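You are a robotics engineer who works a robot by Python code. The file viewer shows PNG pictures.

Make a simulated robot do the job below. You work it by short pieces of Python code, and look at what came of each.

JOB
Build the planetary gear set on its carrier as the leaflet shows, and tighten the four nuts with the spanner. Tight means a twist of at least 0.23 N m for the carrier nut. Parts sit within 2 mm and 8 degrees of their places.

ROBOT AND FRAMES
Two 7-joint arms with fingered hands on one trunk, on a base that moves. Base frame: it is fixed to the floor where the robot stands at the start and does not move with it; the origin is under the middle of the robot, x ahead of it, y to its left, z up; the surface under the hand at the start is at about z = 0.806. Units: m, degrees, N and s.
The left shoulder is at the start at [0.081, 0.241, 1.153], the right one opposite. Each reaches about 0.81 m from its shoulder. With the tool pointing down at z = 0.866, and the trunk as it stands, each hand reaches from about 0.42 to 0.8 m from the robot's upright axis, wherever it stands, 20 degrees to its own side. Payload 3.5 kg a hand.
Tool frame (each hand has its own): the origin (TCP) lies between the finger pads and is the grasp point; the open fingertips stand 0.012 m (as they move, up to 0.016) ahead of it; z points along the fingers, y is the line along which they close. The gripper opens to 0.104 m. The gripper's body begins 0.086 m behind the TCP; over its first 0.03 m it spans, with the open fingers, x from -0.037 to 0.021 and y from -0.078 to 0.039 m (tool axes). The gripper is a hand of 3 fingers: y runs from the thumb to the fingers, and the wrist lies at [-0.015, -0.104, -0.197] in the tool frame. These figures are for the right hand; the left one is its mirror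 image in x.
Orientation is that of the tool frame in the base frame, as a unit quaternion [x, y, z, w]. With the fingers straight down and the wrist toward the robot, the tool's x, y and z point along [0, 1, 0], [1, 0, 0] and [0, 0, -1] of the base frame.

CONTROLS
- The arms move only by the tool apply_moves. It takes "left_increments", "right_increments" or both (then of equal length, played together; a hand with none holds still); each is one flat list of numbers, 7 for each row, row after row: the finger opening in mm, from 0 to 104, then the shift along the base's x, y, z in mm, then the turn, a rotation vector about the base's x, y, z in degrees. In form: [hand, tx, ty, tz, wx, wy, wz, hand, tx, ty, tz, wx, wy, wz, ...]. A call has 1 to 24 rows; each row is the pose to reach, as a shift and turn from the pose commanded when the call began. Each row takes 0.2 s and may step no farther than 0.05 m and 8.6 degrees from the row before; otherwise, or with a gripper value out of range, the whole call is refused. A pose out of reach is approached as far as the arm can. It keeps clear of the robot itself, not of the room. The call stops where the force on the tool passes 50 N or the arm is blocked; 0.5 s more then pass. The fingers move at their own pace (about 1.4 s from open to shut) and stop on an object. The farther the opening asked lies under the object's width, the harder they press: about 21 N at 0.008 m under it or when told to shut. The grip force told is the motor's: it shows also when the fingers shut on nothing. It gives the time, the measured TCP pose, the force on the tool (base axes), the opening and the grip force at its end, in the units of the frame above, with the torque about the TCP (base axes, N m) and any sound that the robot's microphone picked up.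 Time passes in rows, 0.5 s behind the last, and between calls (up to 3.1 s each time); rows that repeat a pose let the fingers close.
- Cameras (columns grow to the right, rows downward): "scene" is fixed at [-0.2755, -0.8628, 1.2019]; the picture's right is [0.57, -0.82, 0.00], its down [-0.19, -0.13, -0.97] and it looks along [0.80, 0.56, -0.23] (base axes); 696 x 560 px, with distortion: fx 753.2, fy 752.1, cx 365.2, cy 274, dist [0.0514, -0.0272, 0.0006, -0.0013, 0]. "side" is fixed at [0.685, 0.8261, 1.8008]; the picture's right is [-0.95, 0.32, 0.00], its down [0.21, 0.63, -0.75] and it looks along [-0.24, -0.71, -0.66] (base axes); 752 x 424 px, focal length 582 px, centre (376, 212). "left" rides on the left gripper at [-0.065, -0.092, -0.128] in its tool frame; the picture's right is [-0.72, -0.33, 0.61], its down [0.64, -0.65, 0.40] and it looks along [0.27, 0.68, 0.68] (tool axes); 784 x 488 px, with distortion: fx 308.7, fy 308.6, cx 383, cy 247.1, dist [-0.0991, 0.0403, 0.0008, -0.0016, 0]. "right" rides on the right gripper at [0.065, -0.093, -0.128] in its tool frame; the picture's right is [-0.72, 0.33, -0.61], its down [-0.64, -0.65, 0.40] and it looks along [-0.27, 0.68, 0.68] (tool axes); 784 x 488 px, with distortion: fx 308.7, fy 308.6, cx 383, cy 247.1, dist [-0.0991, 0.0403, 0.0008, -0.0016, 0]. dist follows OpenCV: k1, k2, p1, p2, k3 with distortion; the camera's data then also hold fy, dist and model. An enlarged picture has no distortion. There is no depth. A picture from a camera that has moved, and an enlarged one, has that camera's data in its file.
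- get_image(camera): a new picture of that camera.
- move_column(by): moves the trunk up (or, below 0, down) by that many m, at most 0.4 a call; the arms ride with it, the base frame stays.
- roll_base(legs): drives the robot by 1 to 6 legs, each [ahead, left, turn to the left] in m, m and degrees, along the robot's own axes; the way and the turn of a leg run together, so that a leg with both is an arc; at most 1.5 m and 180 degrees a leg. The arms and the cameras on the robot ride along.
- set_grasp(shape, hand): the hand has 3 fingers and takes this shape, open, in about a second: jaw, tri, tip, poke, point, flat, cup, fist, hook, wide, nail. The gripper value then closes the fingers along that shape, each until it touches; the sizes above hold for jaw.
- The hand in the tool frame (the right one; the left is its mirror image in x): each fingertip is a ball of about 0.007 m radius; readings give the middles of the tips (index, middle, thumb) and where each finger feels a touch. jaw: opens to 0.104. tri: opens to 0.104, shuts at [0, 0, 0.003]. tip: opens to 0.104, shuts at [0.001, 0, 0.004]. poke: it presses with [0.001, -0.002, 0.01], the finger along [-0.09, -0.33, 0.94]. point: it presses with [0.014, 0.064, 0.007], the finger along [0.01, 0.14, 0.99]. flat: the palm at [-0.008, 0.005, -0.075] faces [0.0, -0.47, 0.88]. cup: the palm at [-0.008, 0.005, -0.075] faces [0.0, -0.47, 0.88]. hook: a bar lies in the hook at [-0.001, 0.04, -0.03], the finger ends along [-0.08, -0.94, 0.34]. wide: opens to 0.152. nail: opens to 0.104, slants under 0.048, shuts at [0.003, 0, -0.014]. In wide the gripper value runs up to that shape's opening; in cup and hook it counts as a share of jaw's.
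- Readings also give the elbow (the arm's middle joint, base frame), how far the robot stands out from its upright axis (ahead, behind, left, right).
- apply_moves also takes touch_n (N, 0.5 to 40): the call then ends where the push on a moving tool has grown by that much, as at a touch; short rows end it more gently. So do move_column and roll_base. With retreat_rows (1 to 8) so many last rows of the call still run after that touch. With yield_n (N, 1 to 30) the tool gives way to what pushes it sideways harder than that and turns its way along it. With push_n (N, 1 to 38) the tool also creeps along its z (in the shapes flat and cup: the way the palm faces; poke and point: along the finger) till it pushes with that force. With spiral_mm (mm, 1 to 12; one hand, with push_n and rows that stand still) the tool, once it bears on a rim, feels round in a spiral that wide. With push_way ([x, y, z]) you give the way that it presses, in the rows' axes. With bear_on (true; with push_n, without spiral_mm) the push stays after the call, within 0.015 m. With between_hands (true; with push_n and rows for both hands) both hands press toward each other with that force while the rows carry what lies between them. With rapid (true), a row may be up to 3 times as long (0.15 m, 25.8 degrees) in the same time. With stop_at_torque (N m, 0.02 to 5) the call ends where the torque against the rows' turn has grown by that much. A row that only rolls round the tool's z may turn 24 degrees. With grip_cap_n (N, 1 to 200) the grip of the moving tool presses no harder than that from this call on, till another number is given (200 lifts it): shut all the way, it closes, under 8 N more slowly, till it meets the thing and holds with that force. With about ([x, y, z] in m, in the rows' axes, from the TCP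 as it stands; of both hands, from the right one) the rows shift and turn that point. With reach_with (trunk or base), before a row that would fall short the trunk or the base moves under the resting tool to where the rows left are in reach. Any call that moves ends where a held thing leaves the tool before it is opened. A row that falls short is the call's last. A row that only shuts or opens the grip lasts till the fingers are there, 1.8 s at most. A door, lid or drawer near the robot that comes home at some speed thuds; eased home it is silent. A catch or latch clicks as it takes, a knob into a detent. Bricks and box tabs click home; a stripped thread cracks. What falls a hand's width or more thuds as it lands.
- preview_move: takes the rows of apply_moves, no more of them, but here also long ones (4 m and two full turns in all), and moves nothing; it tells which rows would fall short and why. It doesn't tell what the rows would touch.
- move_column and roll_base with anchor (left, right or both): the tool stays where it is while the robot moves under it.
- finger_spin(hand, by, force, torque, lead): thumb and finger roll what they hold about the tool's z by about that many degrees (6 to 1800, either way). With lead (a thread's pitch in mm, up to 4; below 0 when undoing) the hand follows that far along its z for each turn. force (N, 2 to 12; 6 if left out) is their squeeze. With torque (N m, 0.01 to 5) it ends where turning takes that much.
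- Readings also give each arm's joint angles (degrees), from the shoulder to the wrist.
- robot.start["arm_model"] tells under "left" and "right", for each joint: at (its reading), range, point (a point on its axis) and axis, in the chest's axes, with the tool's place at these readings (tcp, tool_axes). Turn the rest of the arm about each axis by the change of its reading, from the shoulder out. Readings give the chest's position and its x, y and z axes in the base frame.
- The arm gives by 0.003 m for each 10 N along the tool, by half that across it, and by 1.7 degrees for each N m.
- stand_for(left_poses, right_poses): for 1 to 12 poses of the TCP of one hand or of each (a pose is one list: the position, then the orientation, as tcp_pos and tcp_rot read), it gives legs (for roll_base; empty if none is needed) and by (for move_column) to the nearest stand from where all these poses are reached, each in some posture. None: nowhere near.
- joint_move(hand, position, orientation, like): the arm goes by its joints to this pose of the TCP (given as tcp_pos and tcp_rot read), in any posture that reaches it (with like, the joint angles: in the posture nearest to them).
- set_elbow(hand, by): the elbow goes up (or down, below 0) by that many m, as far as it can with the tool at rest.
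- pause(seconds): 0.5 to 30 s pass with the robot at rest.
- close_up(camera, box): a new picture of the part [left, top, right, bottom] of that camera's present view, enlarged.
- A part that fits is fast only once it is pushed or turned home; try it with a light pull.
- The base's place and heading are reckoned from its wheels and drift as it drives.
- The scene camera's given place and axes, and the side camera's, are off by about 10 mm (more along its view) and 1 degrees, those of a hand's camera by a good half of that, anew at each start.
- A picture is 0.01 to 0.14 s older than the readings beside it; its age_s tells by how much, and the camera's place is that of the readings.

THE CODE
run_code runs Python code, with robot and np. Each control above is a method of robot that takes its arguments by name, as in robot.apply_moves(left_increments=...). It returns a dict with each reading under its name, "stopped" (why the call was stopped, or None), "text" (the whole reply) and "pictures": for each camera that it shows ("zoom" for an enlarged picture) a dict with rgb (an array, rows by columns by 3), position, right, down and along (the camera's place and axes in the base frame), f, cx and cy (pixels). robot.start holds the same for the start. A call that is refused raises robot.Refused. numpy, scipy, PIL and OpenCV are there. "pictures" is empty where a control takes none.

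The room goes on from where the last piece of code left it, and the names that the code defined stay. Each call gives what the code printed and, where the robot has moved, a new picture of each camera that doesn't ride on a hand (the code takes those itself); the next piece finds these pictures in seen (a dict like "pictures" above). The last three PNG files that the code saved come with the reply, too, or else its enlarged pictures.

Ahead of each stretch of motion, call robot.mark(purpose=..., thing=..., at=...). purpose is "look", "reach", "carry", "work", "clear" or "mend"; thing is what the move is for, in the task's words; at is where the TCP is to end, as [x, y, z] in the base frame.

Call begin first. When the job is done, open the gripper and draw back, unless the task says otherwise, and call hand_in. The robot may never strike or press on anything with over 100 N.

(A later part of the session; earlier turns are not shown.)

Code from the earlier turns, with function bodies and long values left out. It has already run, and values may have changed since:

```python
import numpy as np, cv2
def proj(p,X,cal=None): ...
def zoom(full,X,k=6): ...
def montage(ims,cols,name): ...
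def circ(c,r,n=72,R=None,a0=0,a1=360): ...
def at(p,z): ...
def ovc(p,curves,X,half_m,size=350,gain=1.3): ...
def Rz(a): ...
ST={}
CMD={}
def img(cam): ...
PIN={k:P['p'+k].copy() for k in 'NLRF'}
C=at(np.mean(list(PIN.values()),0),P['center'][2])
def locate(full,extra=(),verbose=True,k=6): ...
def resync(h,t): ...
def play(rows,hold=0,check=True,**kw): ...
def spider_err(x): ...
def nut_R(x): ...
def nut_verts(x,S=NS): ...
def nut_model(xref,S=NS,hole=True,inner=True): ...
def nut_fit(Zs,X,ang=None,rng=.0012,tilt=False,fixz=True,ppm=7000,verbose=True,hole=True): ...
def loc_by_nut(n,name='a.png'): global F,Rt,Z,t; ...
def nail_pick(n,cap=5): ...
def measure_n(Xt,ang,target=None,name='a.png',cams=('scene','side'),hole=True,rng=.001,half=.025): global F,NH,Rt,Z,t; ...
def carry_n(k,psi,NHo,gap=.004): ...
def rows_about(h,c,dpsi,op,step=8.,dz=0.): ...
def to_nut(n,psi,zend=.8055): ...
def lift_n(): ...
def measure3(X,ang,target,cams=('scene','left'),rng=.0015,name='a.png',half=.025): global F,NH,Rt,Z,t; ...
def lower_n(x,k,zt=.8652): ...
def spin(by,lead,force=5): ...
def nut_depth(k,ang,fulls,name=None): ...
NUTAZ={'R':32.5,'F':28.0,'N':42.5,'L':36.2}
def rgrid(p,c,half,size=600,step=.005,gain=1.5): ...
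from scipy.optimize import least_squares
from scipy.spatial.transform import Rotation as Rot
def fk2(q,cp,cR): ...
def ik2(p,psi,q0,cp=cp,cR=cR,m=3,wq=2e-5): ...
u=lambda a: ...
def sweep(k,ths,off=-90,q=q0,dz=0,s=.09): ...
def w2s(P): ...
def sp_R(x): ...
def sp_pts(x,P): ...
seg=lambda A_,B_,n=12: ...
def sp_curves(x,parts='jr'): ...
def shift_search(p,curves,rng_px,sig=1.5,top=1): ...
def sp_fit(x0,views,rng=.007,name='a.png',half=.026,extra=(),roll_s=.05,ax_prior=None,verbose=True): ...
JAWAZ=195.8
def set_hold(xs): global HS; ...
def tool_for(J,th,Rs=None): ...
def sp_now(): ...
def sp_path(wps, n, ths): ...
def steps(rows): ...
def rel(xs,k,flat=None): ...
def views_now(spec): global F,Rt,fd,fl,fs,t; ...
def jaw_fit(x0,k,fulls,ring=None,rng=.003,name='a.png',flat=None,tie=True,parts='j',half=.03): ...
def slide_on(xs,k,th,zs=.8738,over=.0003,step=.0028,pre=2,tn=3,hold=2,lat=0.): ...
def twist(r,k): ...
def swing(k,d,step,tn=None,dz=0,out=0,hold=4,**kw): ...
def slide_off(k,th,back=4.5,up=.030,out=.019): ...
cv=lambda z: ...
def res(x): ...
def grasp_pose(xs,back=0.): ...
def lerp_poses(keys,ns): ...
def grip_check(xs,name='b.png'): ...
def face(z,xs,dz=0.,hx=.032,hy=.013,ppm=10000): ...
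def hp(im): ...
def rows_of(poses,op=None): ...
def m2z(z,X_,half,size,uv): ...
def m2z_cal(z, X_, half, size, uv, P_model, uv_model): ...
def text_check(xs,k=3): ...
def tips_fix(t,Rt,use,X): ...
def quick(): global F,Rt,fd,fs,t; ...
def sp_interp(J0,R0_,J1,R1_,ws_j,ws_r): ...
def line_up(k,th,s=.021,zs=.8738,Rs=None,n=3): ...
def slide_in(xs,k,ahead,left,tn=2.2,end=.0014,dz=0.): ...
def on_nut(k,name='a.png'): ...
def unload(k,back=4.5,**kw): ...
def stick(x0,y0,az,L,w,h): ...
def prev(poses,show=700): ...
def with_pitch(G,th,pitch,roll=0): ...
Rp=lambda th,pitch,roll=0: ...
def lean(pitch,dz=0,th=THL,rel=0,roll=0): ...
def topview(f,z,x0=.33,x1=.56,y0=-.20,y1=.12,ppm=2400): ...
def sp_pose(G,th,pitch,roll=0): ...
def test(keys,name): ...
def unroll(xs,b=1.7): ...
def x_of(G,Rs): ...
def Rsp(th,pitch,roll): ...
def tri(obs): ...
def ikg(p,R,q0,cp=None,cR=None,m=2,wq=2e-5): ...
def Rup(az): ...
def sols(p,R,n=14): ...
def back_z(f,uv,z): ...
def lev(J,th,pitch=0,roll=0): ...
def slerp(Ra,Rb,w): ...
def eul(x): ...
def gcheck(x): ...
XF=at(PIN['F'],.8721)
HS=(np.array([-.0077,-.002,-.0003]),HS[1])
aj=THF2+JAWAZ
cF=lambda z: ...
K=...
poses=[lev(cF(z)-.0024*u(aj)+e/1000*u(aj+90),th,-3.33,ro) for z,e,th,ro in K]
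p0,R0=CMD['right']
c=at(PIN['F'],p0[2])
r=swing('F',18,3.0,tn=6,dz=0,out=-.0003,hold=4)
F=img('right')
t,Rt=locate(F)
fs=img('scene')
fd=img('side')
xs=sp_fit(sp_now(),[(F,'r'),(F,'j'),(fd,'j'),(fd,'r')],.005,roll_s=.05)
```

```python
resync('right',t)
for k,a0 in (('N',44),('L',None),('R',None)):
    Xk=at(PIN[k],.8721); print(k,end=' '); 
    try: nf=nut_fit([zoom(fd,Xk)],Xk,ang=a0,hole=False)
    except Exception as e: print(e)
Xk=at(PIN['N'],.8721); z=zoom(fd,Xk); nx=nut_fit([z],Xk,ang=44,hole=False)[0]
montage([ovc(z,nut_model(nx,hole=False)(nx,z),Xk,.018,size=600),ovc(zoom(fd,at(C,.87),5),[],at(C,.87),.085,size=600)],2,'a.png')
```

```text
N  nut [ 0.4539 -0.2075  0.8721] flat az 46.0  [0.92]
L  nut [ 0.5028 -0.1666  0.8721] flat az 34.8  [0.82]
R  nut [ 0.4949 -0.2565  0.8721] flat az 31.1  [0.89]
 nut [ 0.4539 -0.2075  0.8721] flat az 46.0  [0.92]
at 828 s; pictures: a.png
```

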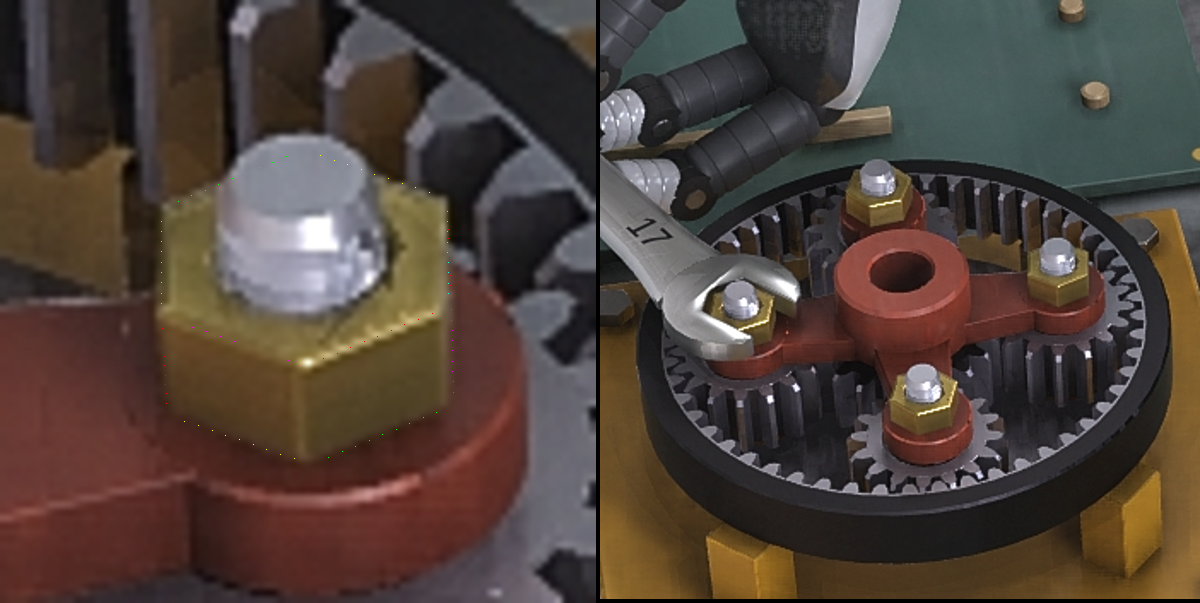

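```python
set_hold(xs); Rrel=Rot.from_rotvec(np.radians([0,1.4,0])).as_matrix()@HS[1]; HS=(HS[0]+[0,0,-.0005],Rrel); print(np.round(eul(sp_now()),2))
THF3=-4.8
K=[(.0017,.8739,-67.3,0,.7),(.0017,.8739,-65.2,0,.7),(.003,.8739,-64.8,0,.7),(.007,.874,-64.8,0,.7),(.012,.8742,-64.8,0,.7),(.018,.8748,-64.8,0,.7),(.022,.878,-63,0,.8),(.0225,.8825,-58,0,1),(.021,.884,-51,0,1.3),(.018,.884,-43.5,0,1.6),(.015,.884,-36,0,1.9),(.012,.884,-28.5,0,2.2),(.009,.8838,-21,0,2.5),(.006,.8834,-14,0,2.8),(.004,.883,-8.5,0,3),(.003,.8826,-5.5,0,3),(.0028,.8824,THF3,0,3)]
poses=[lev(cF(z)-s*u(th+JAWAZ)+e*u(th+JAWAZ+90),th,0,ro) for s,z,th,e,ro in K]
rows=rows_of(poses+[poses[-1]]*2); print(rows[:4,1:].round(1),steps(rows))
pv=prev(poses,200)
if 'every row' in pv['text']:
    r=play({'right':rows}); print(ST['right_fingertips'],r.get('right_mean force'))
    F=img('right'); t,Rt=locate(F); resync('right',t); fs=img('scene'); fd=img('side')
    xs=sp_fit(sp_now(),[(F,'r'),(F,'j'),(fs,'j'),(fd,'j')],.005,roll_s=.05); gcheck(xs)
    Zs=[zoom(fs,XF),zoom(fd,XF),zoom(F,XF)]; nx=nut_fit(Zs[:1],XF,ang=41,hole=False)[0]; NUTAZ['F']=nx[3]*1000%60; rel(xs,'F'); X=at(PIN['F'],.876)+[.003,0,0]
    montage([ovc(z,nut_model(nx,hole=False)(nx,z)+sp_curves(xs,'j'),X,.018,size=600) for z in Zs],3,'b.png')
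```

```text
[-70.07  -0.41   0.61]
[[ 2.7  1.   1.1 -0.3 -0.2  2.8]
 [ 6.1  2.6  1.1 -0.3 -0.2  4.9]
 [ 7.5  1.9  1.1 -0.3 -0.2  5.3]
 [10.2 -1.1  1.2 -0.3 -0.2  5.3]] (np.float64(15.1), np.float64(7.5))
every row is in reach
right fingertips at the last pose, as now bent (base frame): [[0.654, -0.22, 0.879], [0.636, -0.219, 0.878], [0.646, -0.22, 0.888]]
t=832.5 right tcp [ 0.6459 -0.2218  0.8814] psi -126.3 err [ 0.9 -0.9  0.9] [-0.5 -0.  -0. ] F [-0.1, 0.5, -2.5] T [0.02, 0.0, -0.01] open 0.0001 grip 9.9 | stopped: None
[[0.0088, 0.0022, 0.0046], [-0.0087, 0.0042, 0.0033], [-0.0002, -0.0064, 0.0013]] [0.19, -0.24, -1.62]
loc ['N', 'L', 'R', 'F'] maxres 1.1 stn [-1.8  0.6 -0.1] [-0.03  0.1   0.13] tool [ 0.6441 -0.2212  0.8814] minus cmd [-0.9 -0.3  0.9] [-0.46 -0.09  0.14]
   right r [-1.8  3. ] 0.63;   right j [ 0.7 -3.7] 0.67;   scene j [0.8 2.3] 0.47;   side j [0.2 0.8] 0.67;
 spanner G [ 0.6363 -0.2197  0.8833] J [ 0.5453 -0.2168  0.88  ] theta -3.81 pitch(ring up) 2.03 roll 2.17 [0.96, 0.67, 0.69, 0.94]
 th/pitch/roll [-3.84  2.03  2.17] G in tool [-8.1 -1.3  0.5] rot in tool [ 6.6 -1.6 -7.1]
 nut [ 0.5444 -0.2151  0.8721] flat az 40.8  [0.74]
 nut ahead 1.36 left -1.60 up -6.48 mm; jaw minus nut 1.15 deg
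at 832 s; pictures: scene, side, a.png, b.png
```

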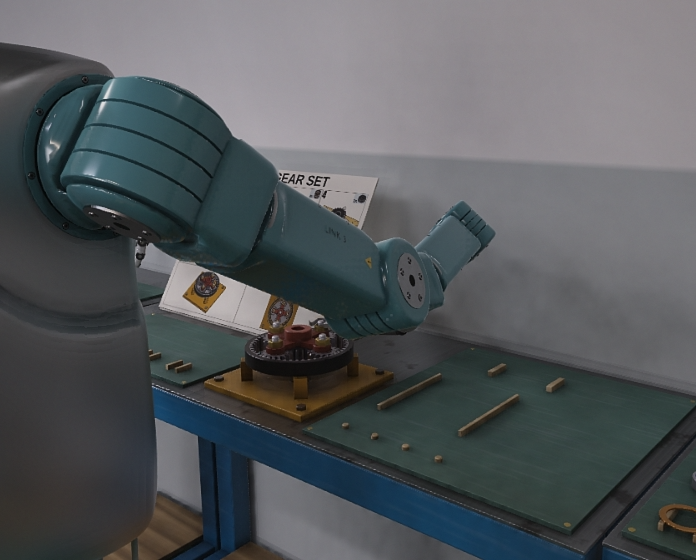

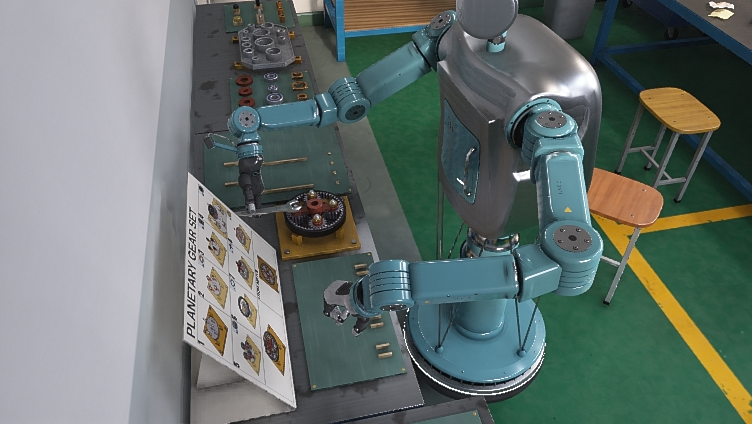

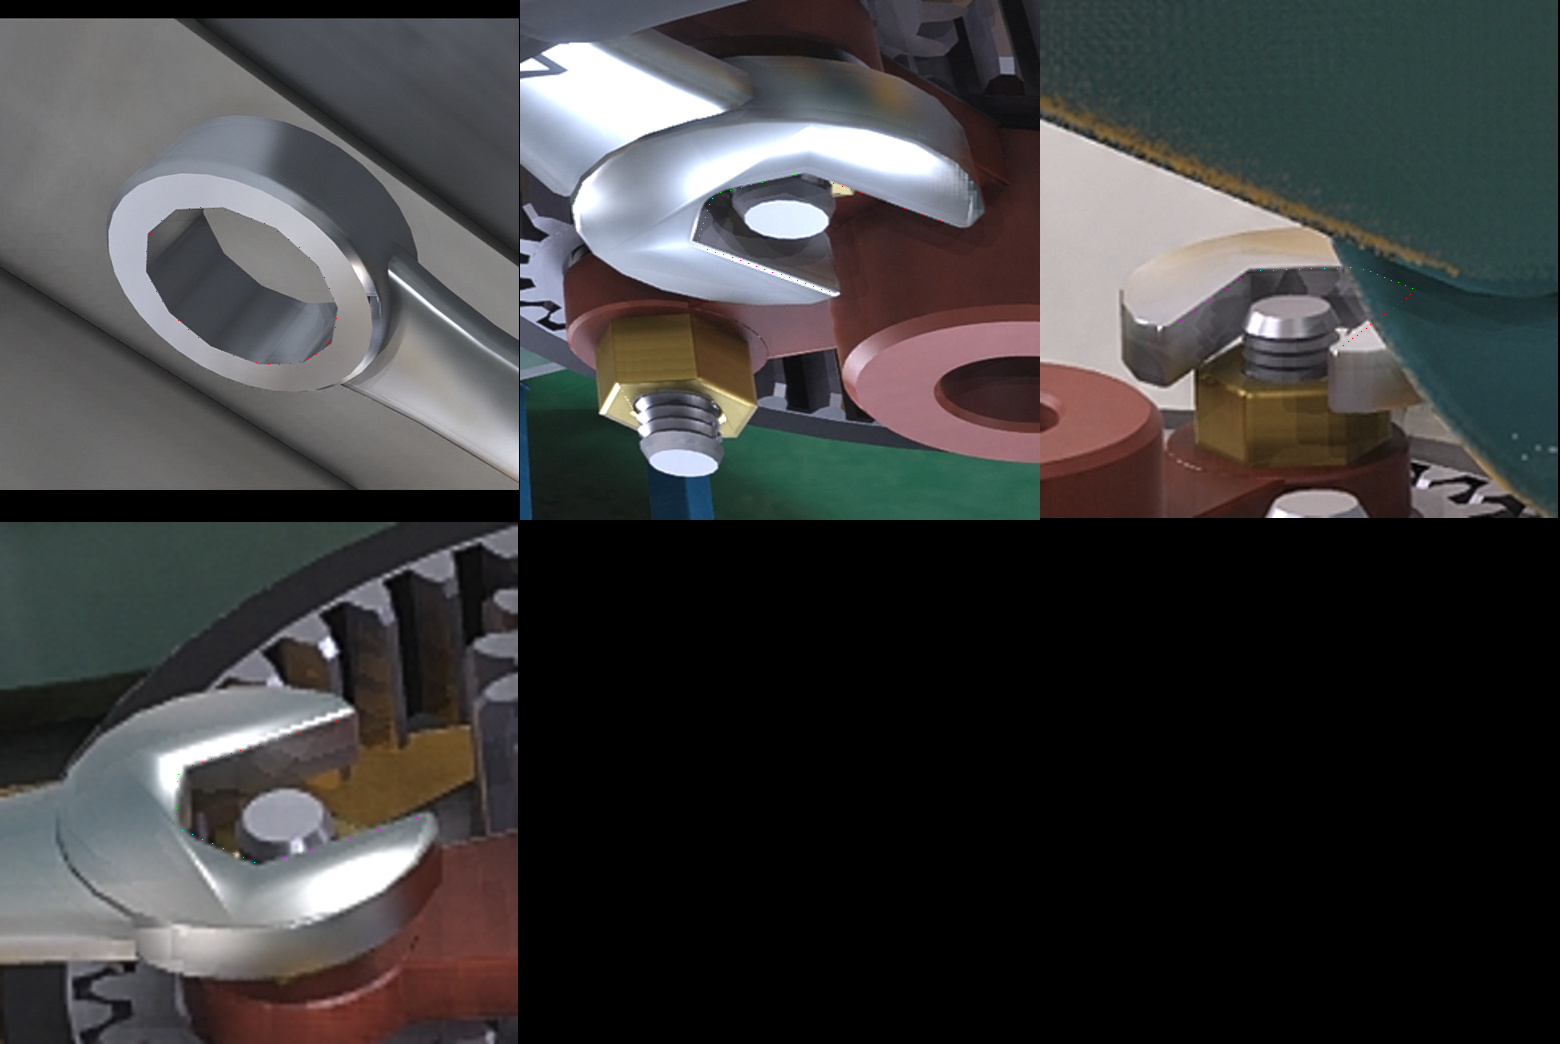

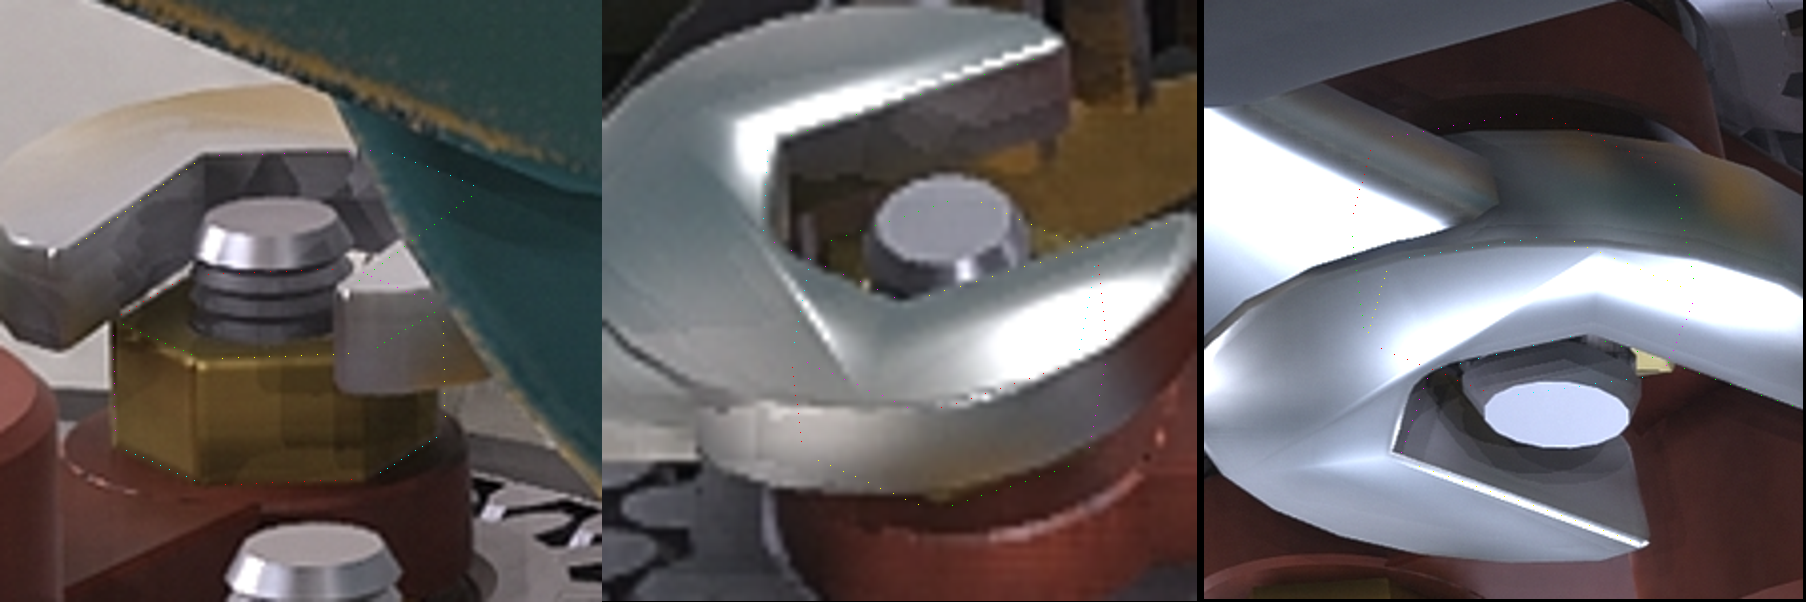

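```python
set_hold(xs); THF3=-5.0; aj=THF3+JAWAZ
K=[(.8798,1.3,2.2,1.7,2.4),(.879,.9,2.8,1.3,2.6),(.8783,.5,2.9,1,2.6),(.878,.1,2.9,.8,2.6),(.8777,-.3,2.9,.6,2.6),(.8774,-.7,2.9,.5,2.4),(.877,-1.1,2.9,.4,2.2),(.8765,-1.4,2.9,.3,2),(.876,-1.0,2.8,.3,1.6),(.875,-.5,2.7,.3,1.3),(.874,-.2,2.6,.3,1),(.8735,0,2.5,.3,1)]
poses=[lev(cF(z)-s/1000*u(aj)+e/1000*u(aj+90),THF3+(.6 if i==0 else 0),pt,ro) for i,(z,e,s,pt,ro) in enumerate(K)]
r=play({'right':rows_of(poses+[poses[-1]]*3)}); print(ST['right_fingertips'],r.get('right_mean force'))
F=img('right'); t,Rt=locate(F); resync('right',t); fs=img('scene'); fd=img('side')
xs=sp_fit(sp_now(),[(F,'r'),(F,'j'),(fd,'j')],.007,roll_s=.05); gcheck(xs); rel(xs,'F'); on_nut('F','b.png')
```

```text
t=835.5 right tcp [ 0.6458 -0.2224  0.8723] psi -130.9 err [ 1.1 -0.9  0.4] [-0.5 -0.2 -0.1] F [0.4, 0.3, -0.6] T [-0.01, -0.01, 0.0] open 0.0001 grip 10.1 | stopped: None
[[0.0079, 0.0022, 0.0039], [-0.0087, 0.0042, 0.0033], [-0.0002, -0.0064, 0.0013]] [0.31, 0.2, -1.63]
loc ['N', 'L', 'R', 'F'] maxres 1.3 stn [-1.2  1.8 -1.2] [-0.05  0.08  0.1 ] tool [ 0.6445 -0.2212  0.8716] minus cmd [-0.2  0.3 -0.3] [-0.47 -0.2   0.07]
   right r [ 0.7 -1. ] 0.73;   right j [0.2 2.2] 0.67;   side j [-0.2 -0.8] 0.62;
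 spanner G [ 0.6368 -0.2197  0.8742] J [ 0.5458 -0.2152  0.8756] theta -4.89 pitch(ring up) -0.90 roll -0.01 [0.98, 0.75, 0.65]
 th/pitch/roll [-4.89 -0.9  -0.01] G in tool [-8.1 -1.7  0.1] rot in tool [ 5.5 -1.9 -5.9]
 nut ahead 2.19 left -0.14 up -2.14 mm; jaw minus nut 0.07 deg
at 836 s; pictures: scene, side, a.png, b.png
```

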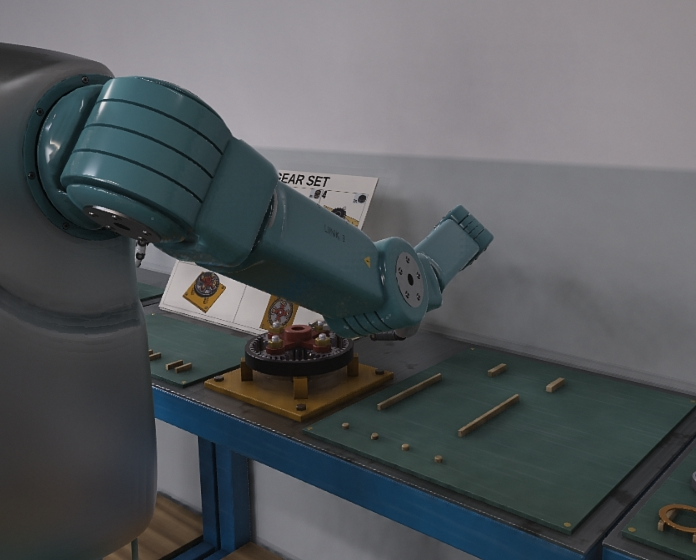

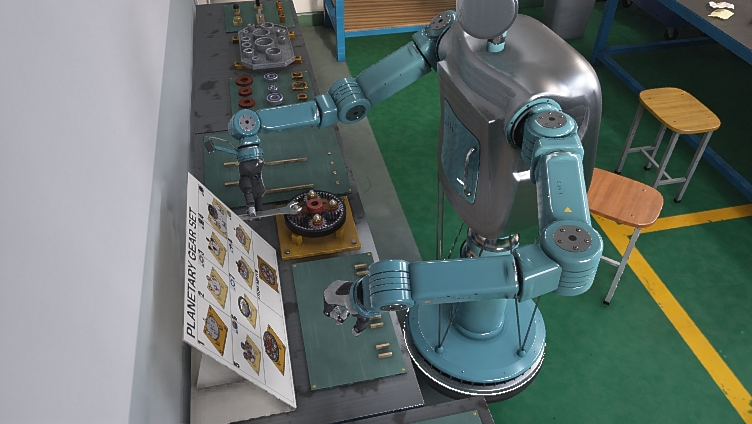

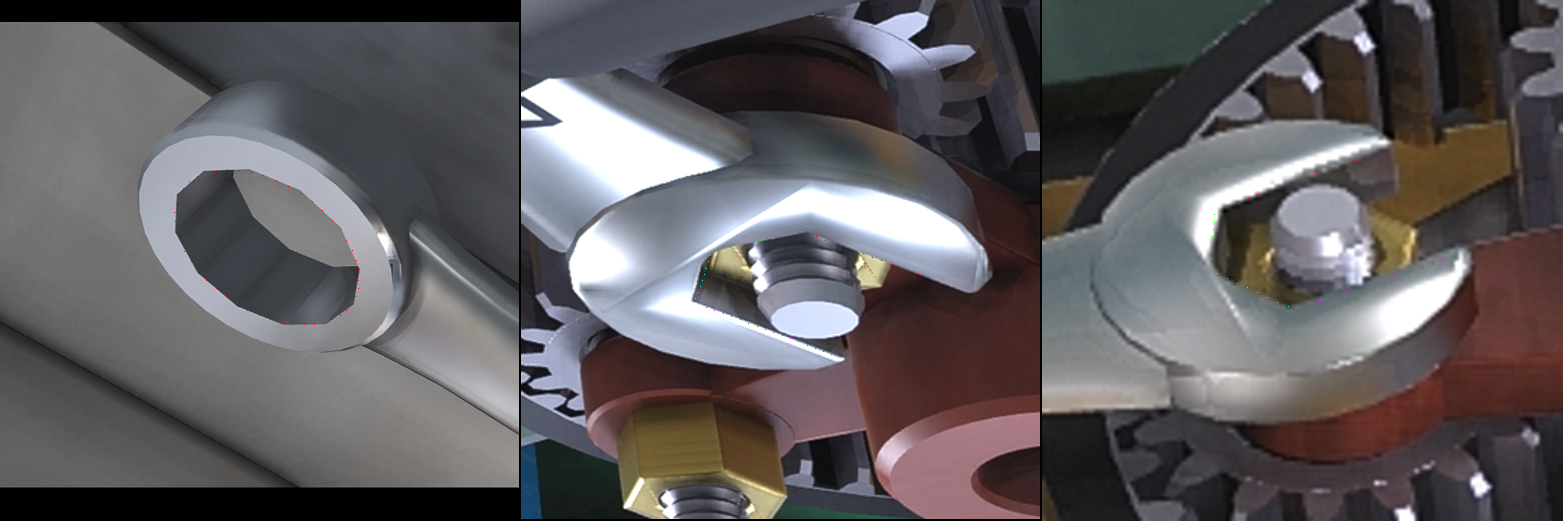

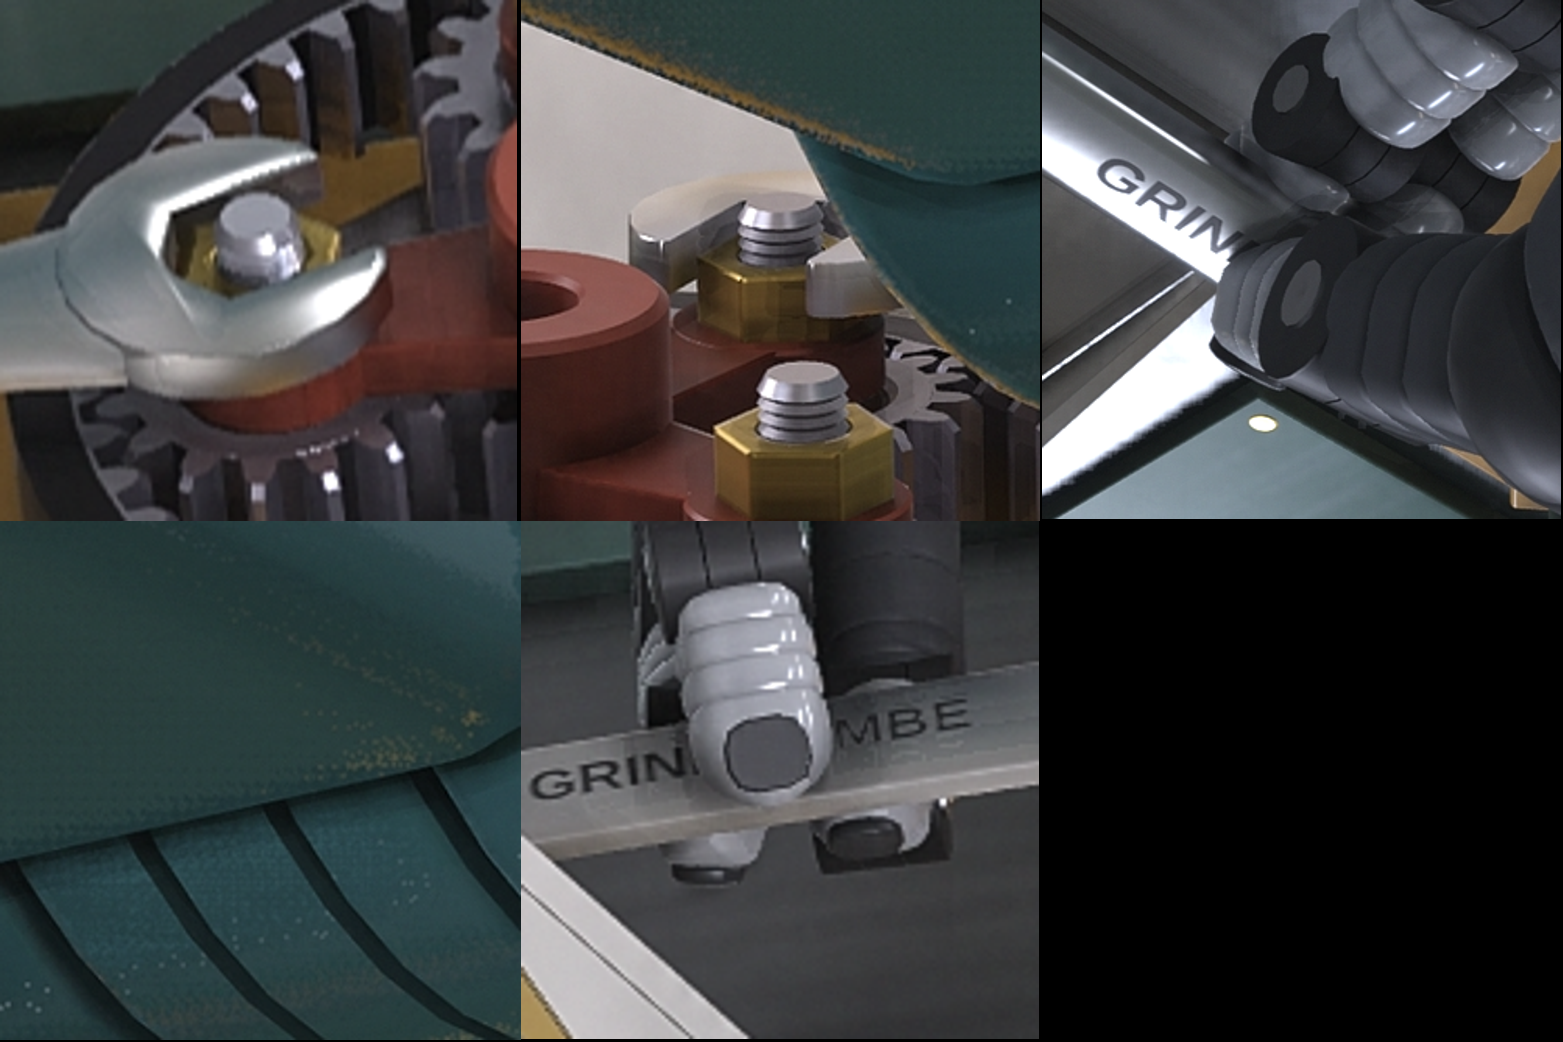

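```python
set_hold(xs); F0=np.array([.1,-.02,-1.58])
p0,R0=CMD['right']; c=at(PIN['F'],p0[2]); a=(p0-c)/np.linalg.norm(p0-c)
poses=[(c+Rz(-d)@(p0-c-a*.0005*min(1,i/3))+[0,0,-.002*min(1,(i+1)/2)],Rz(-d)@R0) for i,d in enumerate([.5,2,4.5,7.5,10.5,13.5,16.5,19.5,22.5,25.5,28,30])]
r=play({'right':rows_of(poses+[poses[-1]]*5)},touch_n=7); twist(r,'F'); print(ST['right_fingertips'],r.get('right_touch'),r.get('right_mean force'))
F=img('right'); t,Rt=locate(F); fs=img('scene'); fd=img('side')
xs=sp_fit(sp_now(),[(F,'r'),(F,'j'),(fd,'j')],.006,roll_s=.05); gcheck(xs); rel(xs,'F'); on_nut('F','b.png')
```

```text
t=839.1 right tcp [ 0.6303 -0.271   0.8714] psi -160.8 err [ 2.6 -0.4  1.8] [-0.4 -0.   0.3] F [3.6, 2.8, -1.5] T [-0.05, 0.0, 0.01] open 0.0001 grip 10.7 | stopped: None
 lever 100.5 az 326.8 | radial 1.07 tangential 4.19 up -0.11 | twist 0.421 + 0.01 (mean) 
[[0.0093, 0.0016, 0.0035], [-0.0103, 0.0039, 0.0045], [-0.0001, -0.0069, 0.0018]] [[0.0079, -0.0002, 0.0035], [-0.01, 0.002, 0.0033], [-0.0003, -0.0048, 0.0017]] [3.29, 2.9, -1.69]
loc ['dR_fl', 'N', 'L', 'F'] maxres 1.1 stn [-0.7  1.2 -1. ] [-0.14  0.09  0.09] tool [ 0.6287 -0.2698  0.8703] minus cmd [1.  0.8 0.7] [-0.45 -0.04  0.14]
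   right r [-3.3  4.5] 0.71;   right j [-1.  -2.3] 0.47;   side j [-0.2  0.7] 0.66;
 spanner G [ 0.6235 -0.2635  0.8725] J [ 0.546  -0.2156  0.8711] theta -33.71 pitch(ring up) 0.89 roll 0.70 [0.98, 0.62, 0.65]
 th/pitch/roll [-33.71   0.89   0.7 ] G in tool [-8.2 -1.6  1.6] rot in tool [ 6.1 -2.9 -7.7]
 nut ahead 2.30 left 0.56 up 2.44 mm; jaw minus nut -28.75 deg
at 839 s; pictures: scene, side, a.png, b.png
```

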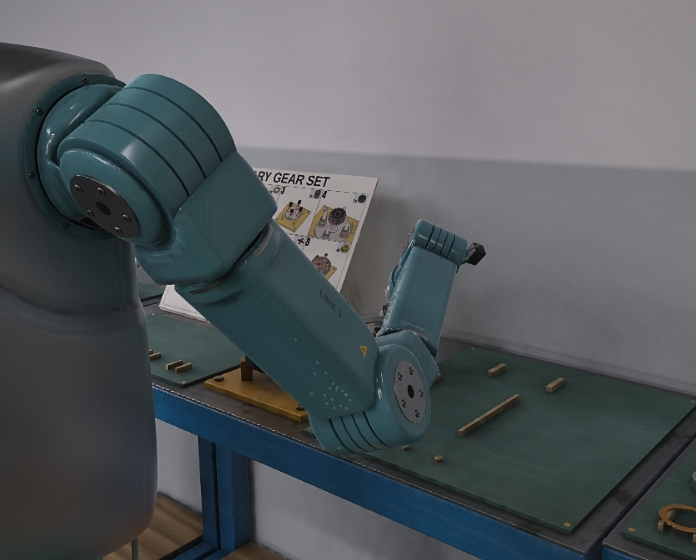

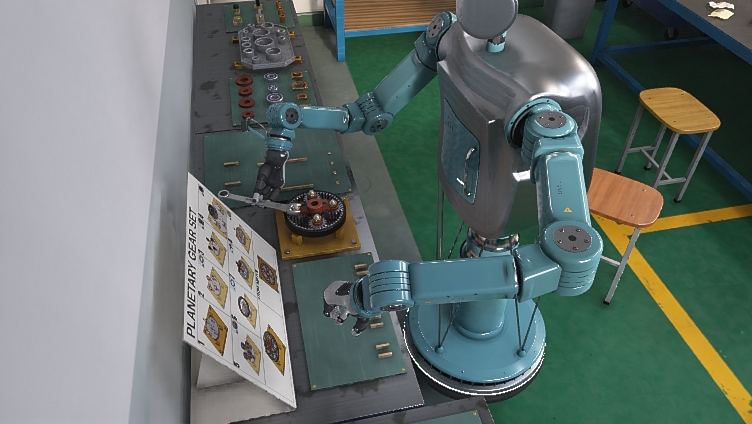

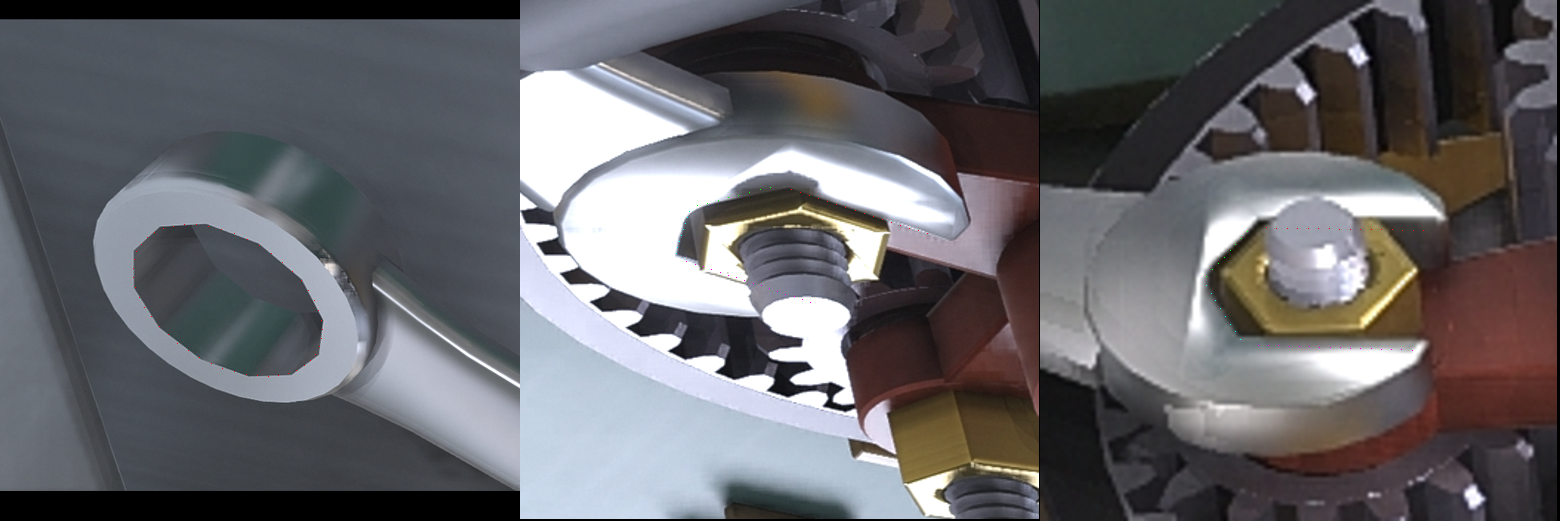

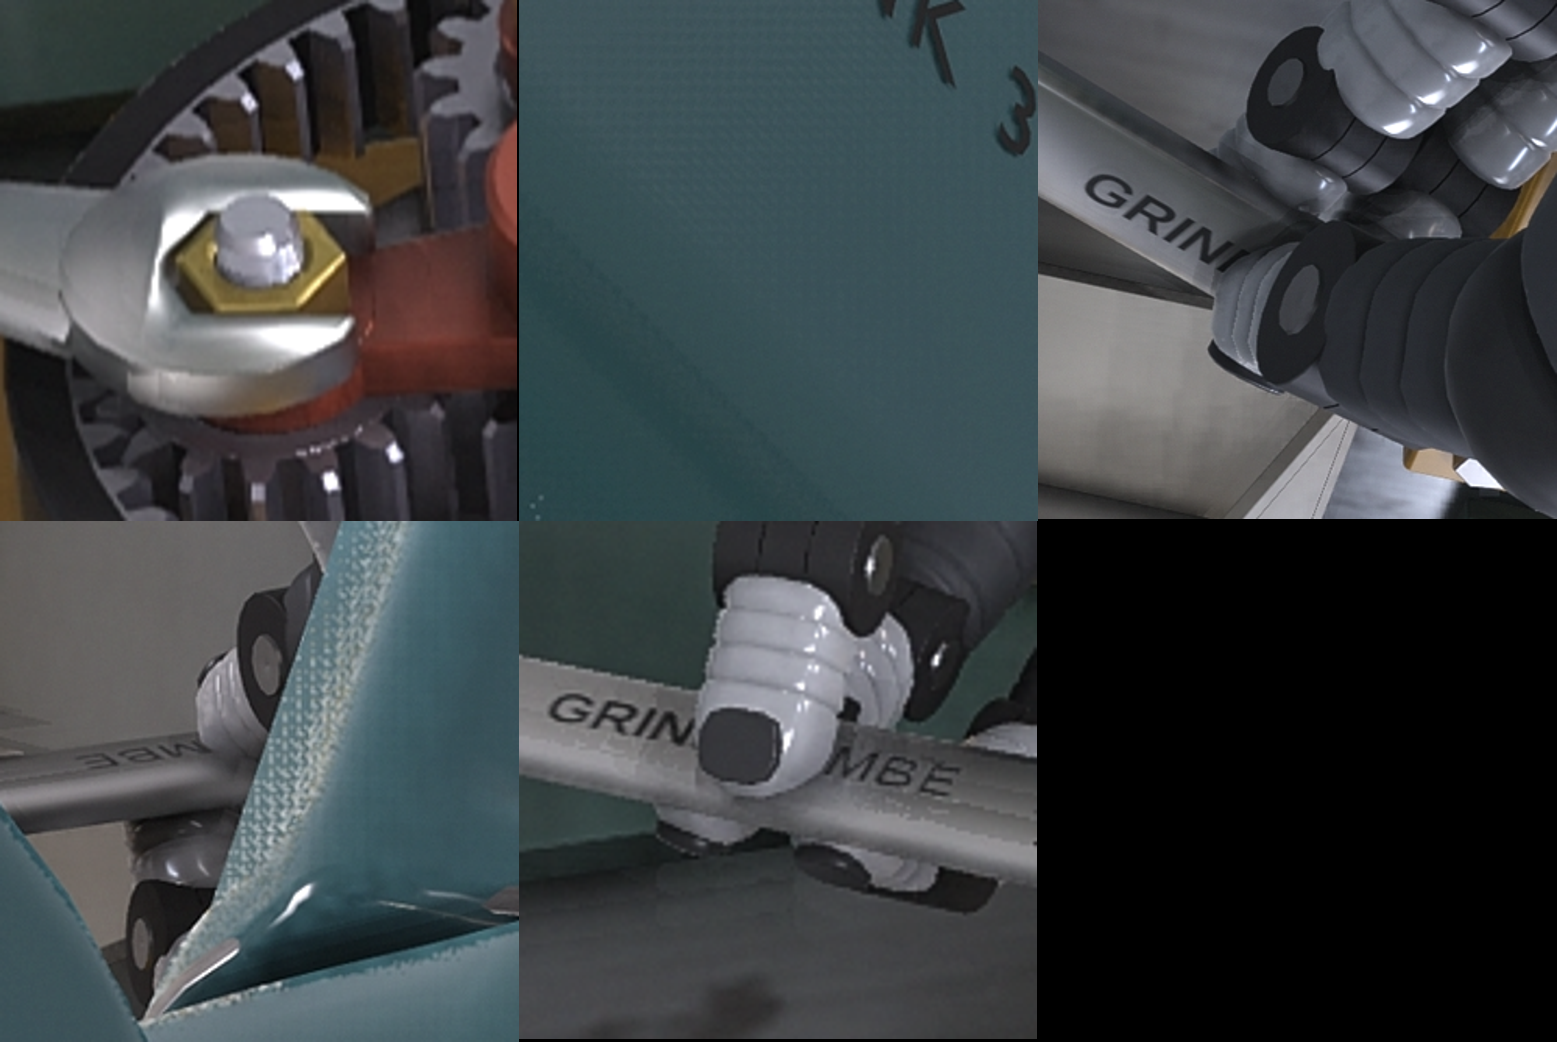

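```python
resync('right',t); set_hold(xs)
Rrel=Rot.from_rotvec(np.radians([0,1.2,.8])).as_matrix()@HS[1]; HS=(HS[0]+[0,0,-.0008],Rrel)
NUTAZ['N']=46.0; THN=46+30-195.8+60; print(THN)
def Rtilt(th,pt,ro=0):
    a=th+JAWAZ; return Rot.from_rotvec(np.radians(pt)*u(a+90)+np.radians(ro)*-u(a)).as_matrix()@Rz(th)
print('tilted',np.round(eul(x_of(np.zeros(3),Rtilt(THN,10.5))),1))
cp_=np.array(ST['chest position']); cR_=np.array(ST['chest axes']).T; b0=np.array([.002,-.19,0])
q0=np.array(ST['right_joint angles']); print(q0)
def ikb(p,R,q,bx,by,h):
    Q=Rz(h); return ikg(p,R,q,cp=np.array([bx,by,0])+Q@(cp_-b0),cR=Q@cR_)
for bx,by,h in ((0,-.19,0),(-.13,-.19,0),(-.10,-.12,-10),(-.08,-.08,-15),(-.10,-.19,-15),(-.05,0,-20),(-.10,-.10,-20)):
    q=q0; out=[]
    for th in (THN,-70,-80):
        p,R=tool_for(at(PIN['N'],.875),None,Rtilt(th,10.5)); q,e=ikb(p,R,q,bx,by,h); out.append((q.round(0).astype(int).tolist(),round(e*1000,1)))
    Q=Rz(h); el=fk2(q,np.array([bx,by,0])+Q@(cp_-b0),Q@cR_)[2][3]; print((bx,by,h),out,el.round(2))
for th in (THN,-70,-80):
    p,R=tool_for(at(PIN['N'],.875),None,Rtilt(th,10.5)); Rs=R@HS[1]; G=p+R@HS[0]; loc=Rs.T@(PIN['R']-G)
    print(th,'tool',p.round(3),'stud R top in spanner frame',(loc*1000).round(1),'knuckle',(p+R@[-.02,.045,-.08]).round(3),'mid joint',(p+R@[-.02,.03,-.012]).round(3))
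```

```text
-59.80000000000001
tilted [-60.1  10.1   2.9]
[ 43.   13.2 -18.9  86.2  50.  -78.7 152.3]
(0, -0.19, 0) [([11, 0, -16, 131, 7, -85, 170], np.float64(0.0)), ([4, -10, -17, 134, -9, -84, 170], np.float64(0.0)), ([-3, -21, -20, 135, -24, -79, 170], np.float64(1.0))] [ 0.04 -0.31  0.88]
(-0.13, -0.19, 0) [([33, 2, -15, 102, 14, -77, 170], np.float64(0.0)), ([27, -10, -10, 107, -3, -79, 170], np.float64(0.0)), ([22, -21, -7, 110, -18, -77, 170], np.float64(4.3))] [ 0.04 -0.32  0.89]
(-0.1, -0.12, -10) [([36, 7, -22, 100, 24, -75, 169], np.float64(0.0)), ([29, -4, -16, 106, 7, -79, 170], np.float64(0.0)), ([23, -15, -12, 110, -9, -79, 170], np.float64(0.0))] [ 0.04 -0.3   0.88]
(-0.08, -0.08, -15) [([37, 9, -23, 100, 29, -75, 165], np.float64(0.0)), ([30, 1, -19, 106, 14, -79, 170], np.float64(0.0)), ([24, -10, -15, 111, -2, -80, 170], np.float64(0.0))] [ 0.05 -0.3   0.87]
(-0.1, -0.19, -15) [([38, -7, -29, 92, 14, -73, 170], np.float64(0.0)), ([29, -18, -23, 97, -4, -75, 170], np.float64(0.0)), ([23, -21, -22, 102, -12, -74, 170], np.float64(19.3))] [ 0.03 -0.35  0.89]
(-0.05, 0, -20) [([38, 14, -20, 98, 39, -75, 157], np.float64(0.0)), ([32, 12, -19, 106, 28, -76, 168], np.float64(0.0)), ([26, 2, -14, 112, 12, -81, 170], np.float64(0.0))] [ 0.05 -0.29  0.87]
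(-0.1, -0.1, -20) [([43, 1, -29, 88, 27, -71, 164], np.float64(0.0)), ([36, -6, -24, 95, 12, -75, 170], np.float64(0.0)), ([28, -17, -19, 100, -6, -76, 170], np.float64(0.0))] [ 0.04 -0.3   0.89]
-59.80000000000001 tool [ 0.504 -0.291  0.89 ] stud R top in spanner frame [-28.1   7.6  -5. ] knuckle [ 0.421 -0.315  0.854] mid joint [ 0.482 -0.282  0.861]
-70 tool [ 0.489 -0.299  0.89 ] stud R top in spanner frame [-31.   18.6  -5. ] knuckle [ 0.403 -0.307  0.854] mid joint [ 0.469 -0.286  0.861]
-80 tool [ 0.472 -0.304  0.89 ] stud R top in spanner frame [-35.7  28.6  -4.7] knuckle [ 0.386 -0.297  0.854] mid joint [ 0.455 -0.287  0.861]
at 839 s; pictures: none, as the robot has not moved
```

```python
for bx,by,h in ((-.10,0,0),(-.10,.05,0),(-.08,0,-10),(-.05,0,-15),(-.06,.02,-15),(-.04,.02,-20)):
    q=q0; out=[]
    for th in (THN,-70,-80):
        p,R=tool_for(at(PIN['N'],.875),None,Rtilt(th,11.5)); q,e=ikb(p,R,q,bx,by,h); out.append((q.round(0).astype(int).tolist(),round(e*1000,1)))
    print((bx,by,h),out)
print('put back')
for bx,by,h in ((0,-.19,0),(.02,-.25,0),(0,-.19,-15),(.03,-.19,-15),(0,-.10,-20)):
  for ro in (-90,-65,-55):
    Rs=Rsp(84.3,0,ro); R=Rs@HS[1].T; p=np.array([.664,-.478,.8235])-R@HS[0]
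    q,e=ikb(p,R,np.array([75,25,-60,50,60,-85,100.]),bx,by,h); print((bx,by,h),ro,q.round(0).astype(int).tolist(),round(e*1000,1))
```

```text
(-0.1, 0, 0) [([24, 26, 2, 107, 42, -75, 159], np.float64(0.0)), ([20, 22, 3, 114, 30, -77, 169], np.float64(0.0)), ([18, 9, 7, 120, 14, -82, 170], np.float64(0.0))]
(-0.1, 0.05, 0) [([24, 29, 7, 102, 48, -75, 153], np.float64(0.0)), ([19, 26, 9, 110, 37, -76, 164], np.float64(0.0)), ([17, 18, 11, 117, 24, -79, 170], np.float64(0.0))]
(-0.08, 0, -10) [([32, 20, -11, 102, 40, -74, 159], np.float64(0.0)), ([28, 18, -10, 110, 28, -76, 170], np.float64(0.0)), ([23, 5, -4, 115, 12, -81, 170], np.float64(0.0))]
(-0.05, 0, -15) [([32, 18, -15, 104, 39, -75, 159], np.float64(0.0)), ([28, 15, -14, 112, 27, -77, 169], np.float64(0.0)), ([22, 4, -9, 117, 12, -82, 170], np.float64(0.0))]
(-0.06, 0.02, -15) [([35, 19, -14, 100, 42, -74, 156], np.float64(0.0)), ([30, 17, -13, 108, 30, -76, 167], np.float64(0.0)), ([24, 7, -8, 114, 15, -80, 170], np.float64(0.0))]
(-0.04, 0.02, -20) [([36, 16, -18, 100, 41, -75, 156], np.float64(0.0)), ([31, 14, -17, 108, 30, -76, 166], np.float64(0.0)), ([25, 6, -13, 114, 15, -80, 170], np.float64(0.0))]
put back
(0, -0.19, 0) -90 [73, 43, -76, 82, 29, -55, 69] 0.0
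(0, -0.19, 0) -65 [80, 28, -70, 51, 57, -69, 37] 0.0
(0, -0.19, 0) -55 [87, 10, -64, 12, 59, -71, 15] 1.8
(0.02, -0.25, 0) -90 [73, 39, -79, 89, 25, -64, 77] 0.0
(0.02, -0.25, 0) -65 [79, 27, -73, 62, 54, -73, 49] 0.0
(0.02, -0.25, 0) -55 [82, 17, -69, 40, 59, -78, 35] 0.0
(0, -0.19, -15) -90 [79, 16, -83, 58, 35, -48, 59] 0.0
(0, -0.19, -15) -65 [87, -7, -74, 11, 62, -56, 19] 20.0
(0, -0.19, -15) -55 [89, -6, -84, 11, 74, -61, 19] 44.9
(0.03, -0.19, -15) -90 [78, 22, -82, 71, 31, -53, 64] 0.0
(0.03, -0.19, -15) -65 [85, -3, -69, 19, 56, -63, 22] 0.2
(0.03, -0.19, -15) -55 [88, -6, -75, 11, 66, -66, 17] 24.5
(0, -0.1, -20) -90 [80, 10, -78, 38, 49, -37, 34] 0.0
(0, -0.1, -20) -65 [87, -4, -80, 11, 71, -50, 11] 43.0
(0, -0.1, -20) -55 [89, -4, -85, 11, 76, -55, 11] 67.2
at 839 s; pictures: none, as the robot has not moved
```

```python
def back_z2(f,uv,z):
    s=least_squares(lambda v:proj(f,np.array([[*v,z]]))[0]-uv,[0,-.3],x_scale=.001); return s.x.round(3)
print('stool foot',back_z2(fd,(608,303),0),'seat corners',[back_z2(fd,uv,.5) for uv in ((590,172),(660,195),(650,225),(600,210))],[back_z2(fd,uv,.6) for uv in ((590,172),(660,195),(650,225))])
print('base rim',[back_z2(fd,uv,.03) for uv in ((405,335),(545,340),(480,398))], ST['stands out'])
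cs=[circ(np.array([-.10,0,.03]),.30,80),circ(np.array([0,-.19,.03]),.30,80)]
X=np.array([-.2,-.15,.15]); z=zoom(fd,X,1.8)
montage([ovc(z,cs,X,.62,size=1000)],1,'a.png')
```

```text
stool foot [-0.656 -0.287] seat corners [array([-0.579, -0.521]), array([-0.74 , -0.337]), array([-0.609, -0.217]), array([-0.493, -0.33 ])] [array([-0.482, -0.417]), array([-0.63 , -0.246]), array([-0.509, -0.136])]
base rim [array([ 0.174, -0.361]), array([-0.31 , -0.187]), array([ 0.02 , -0.044])] [0.649, 0.24, 0.575, 0.365]
at 839 s; pictures: a.png
```

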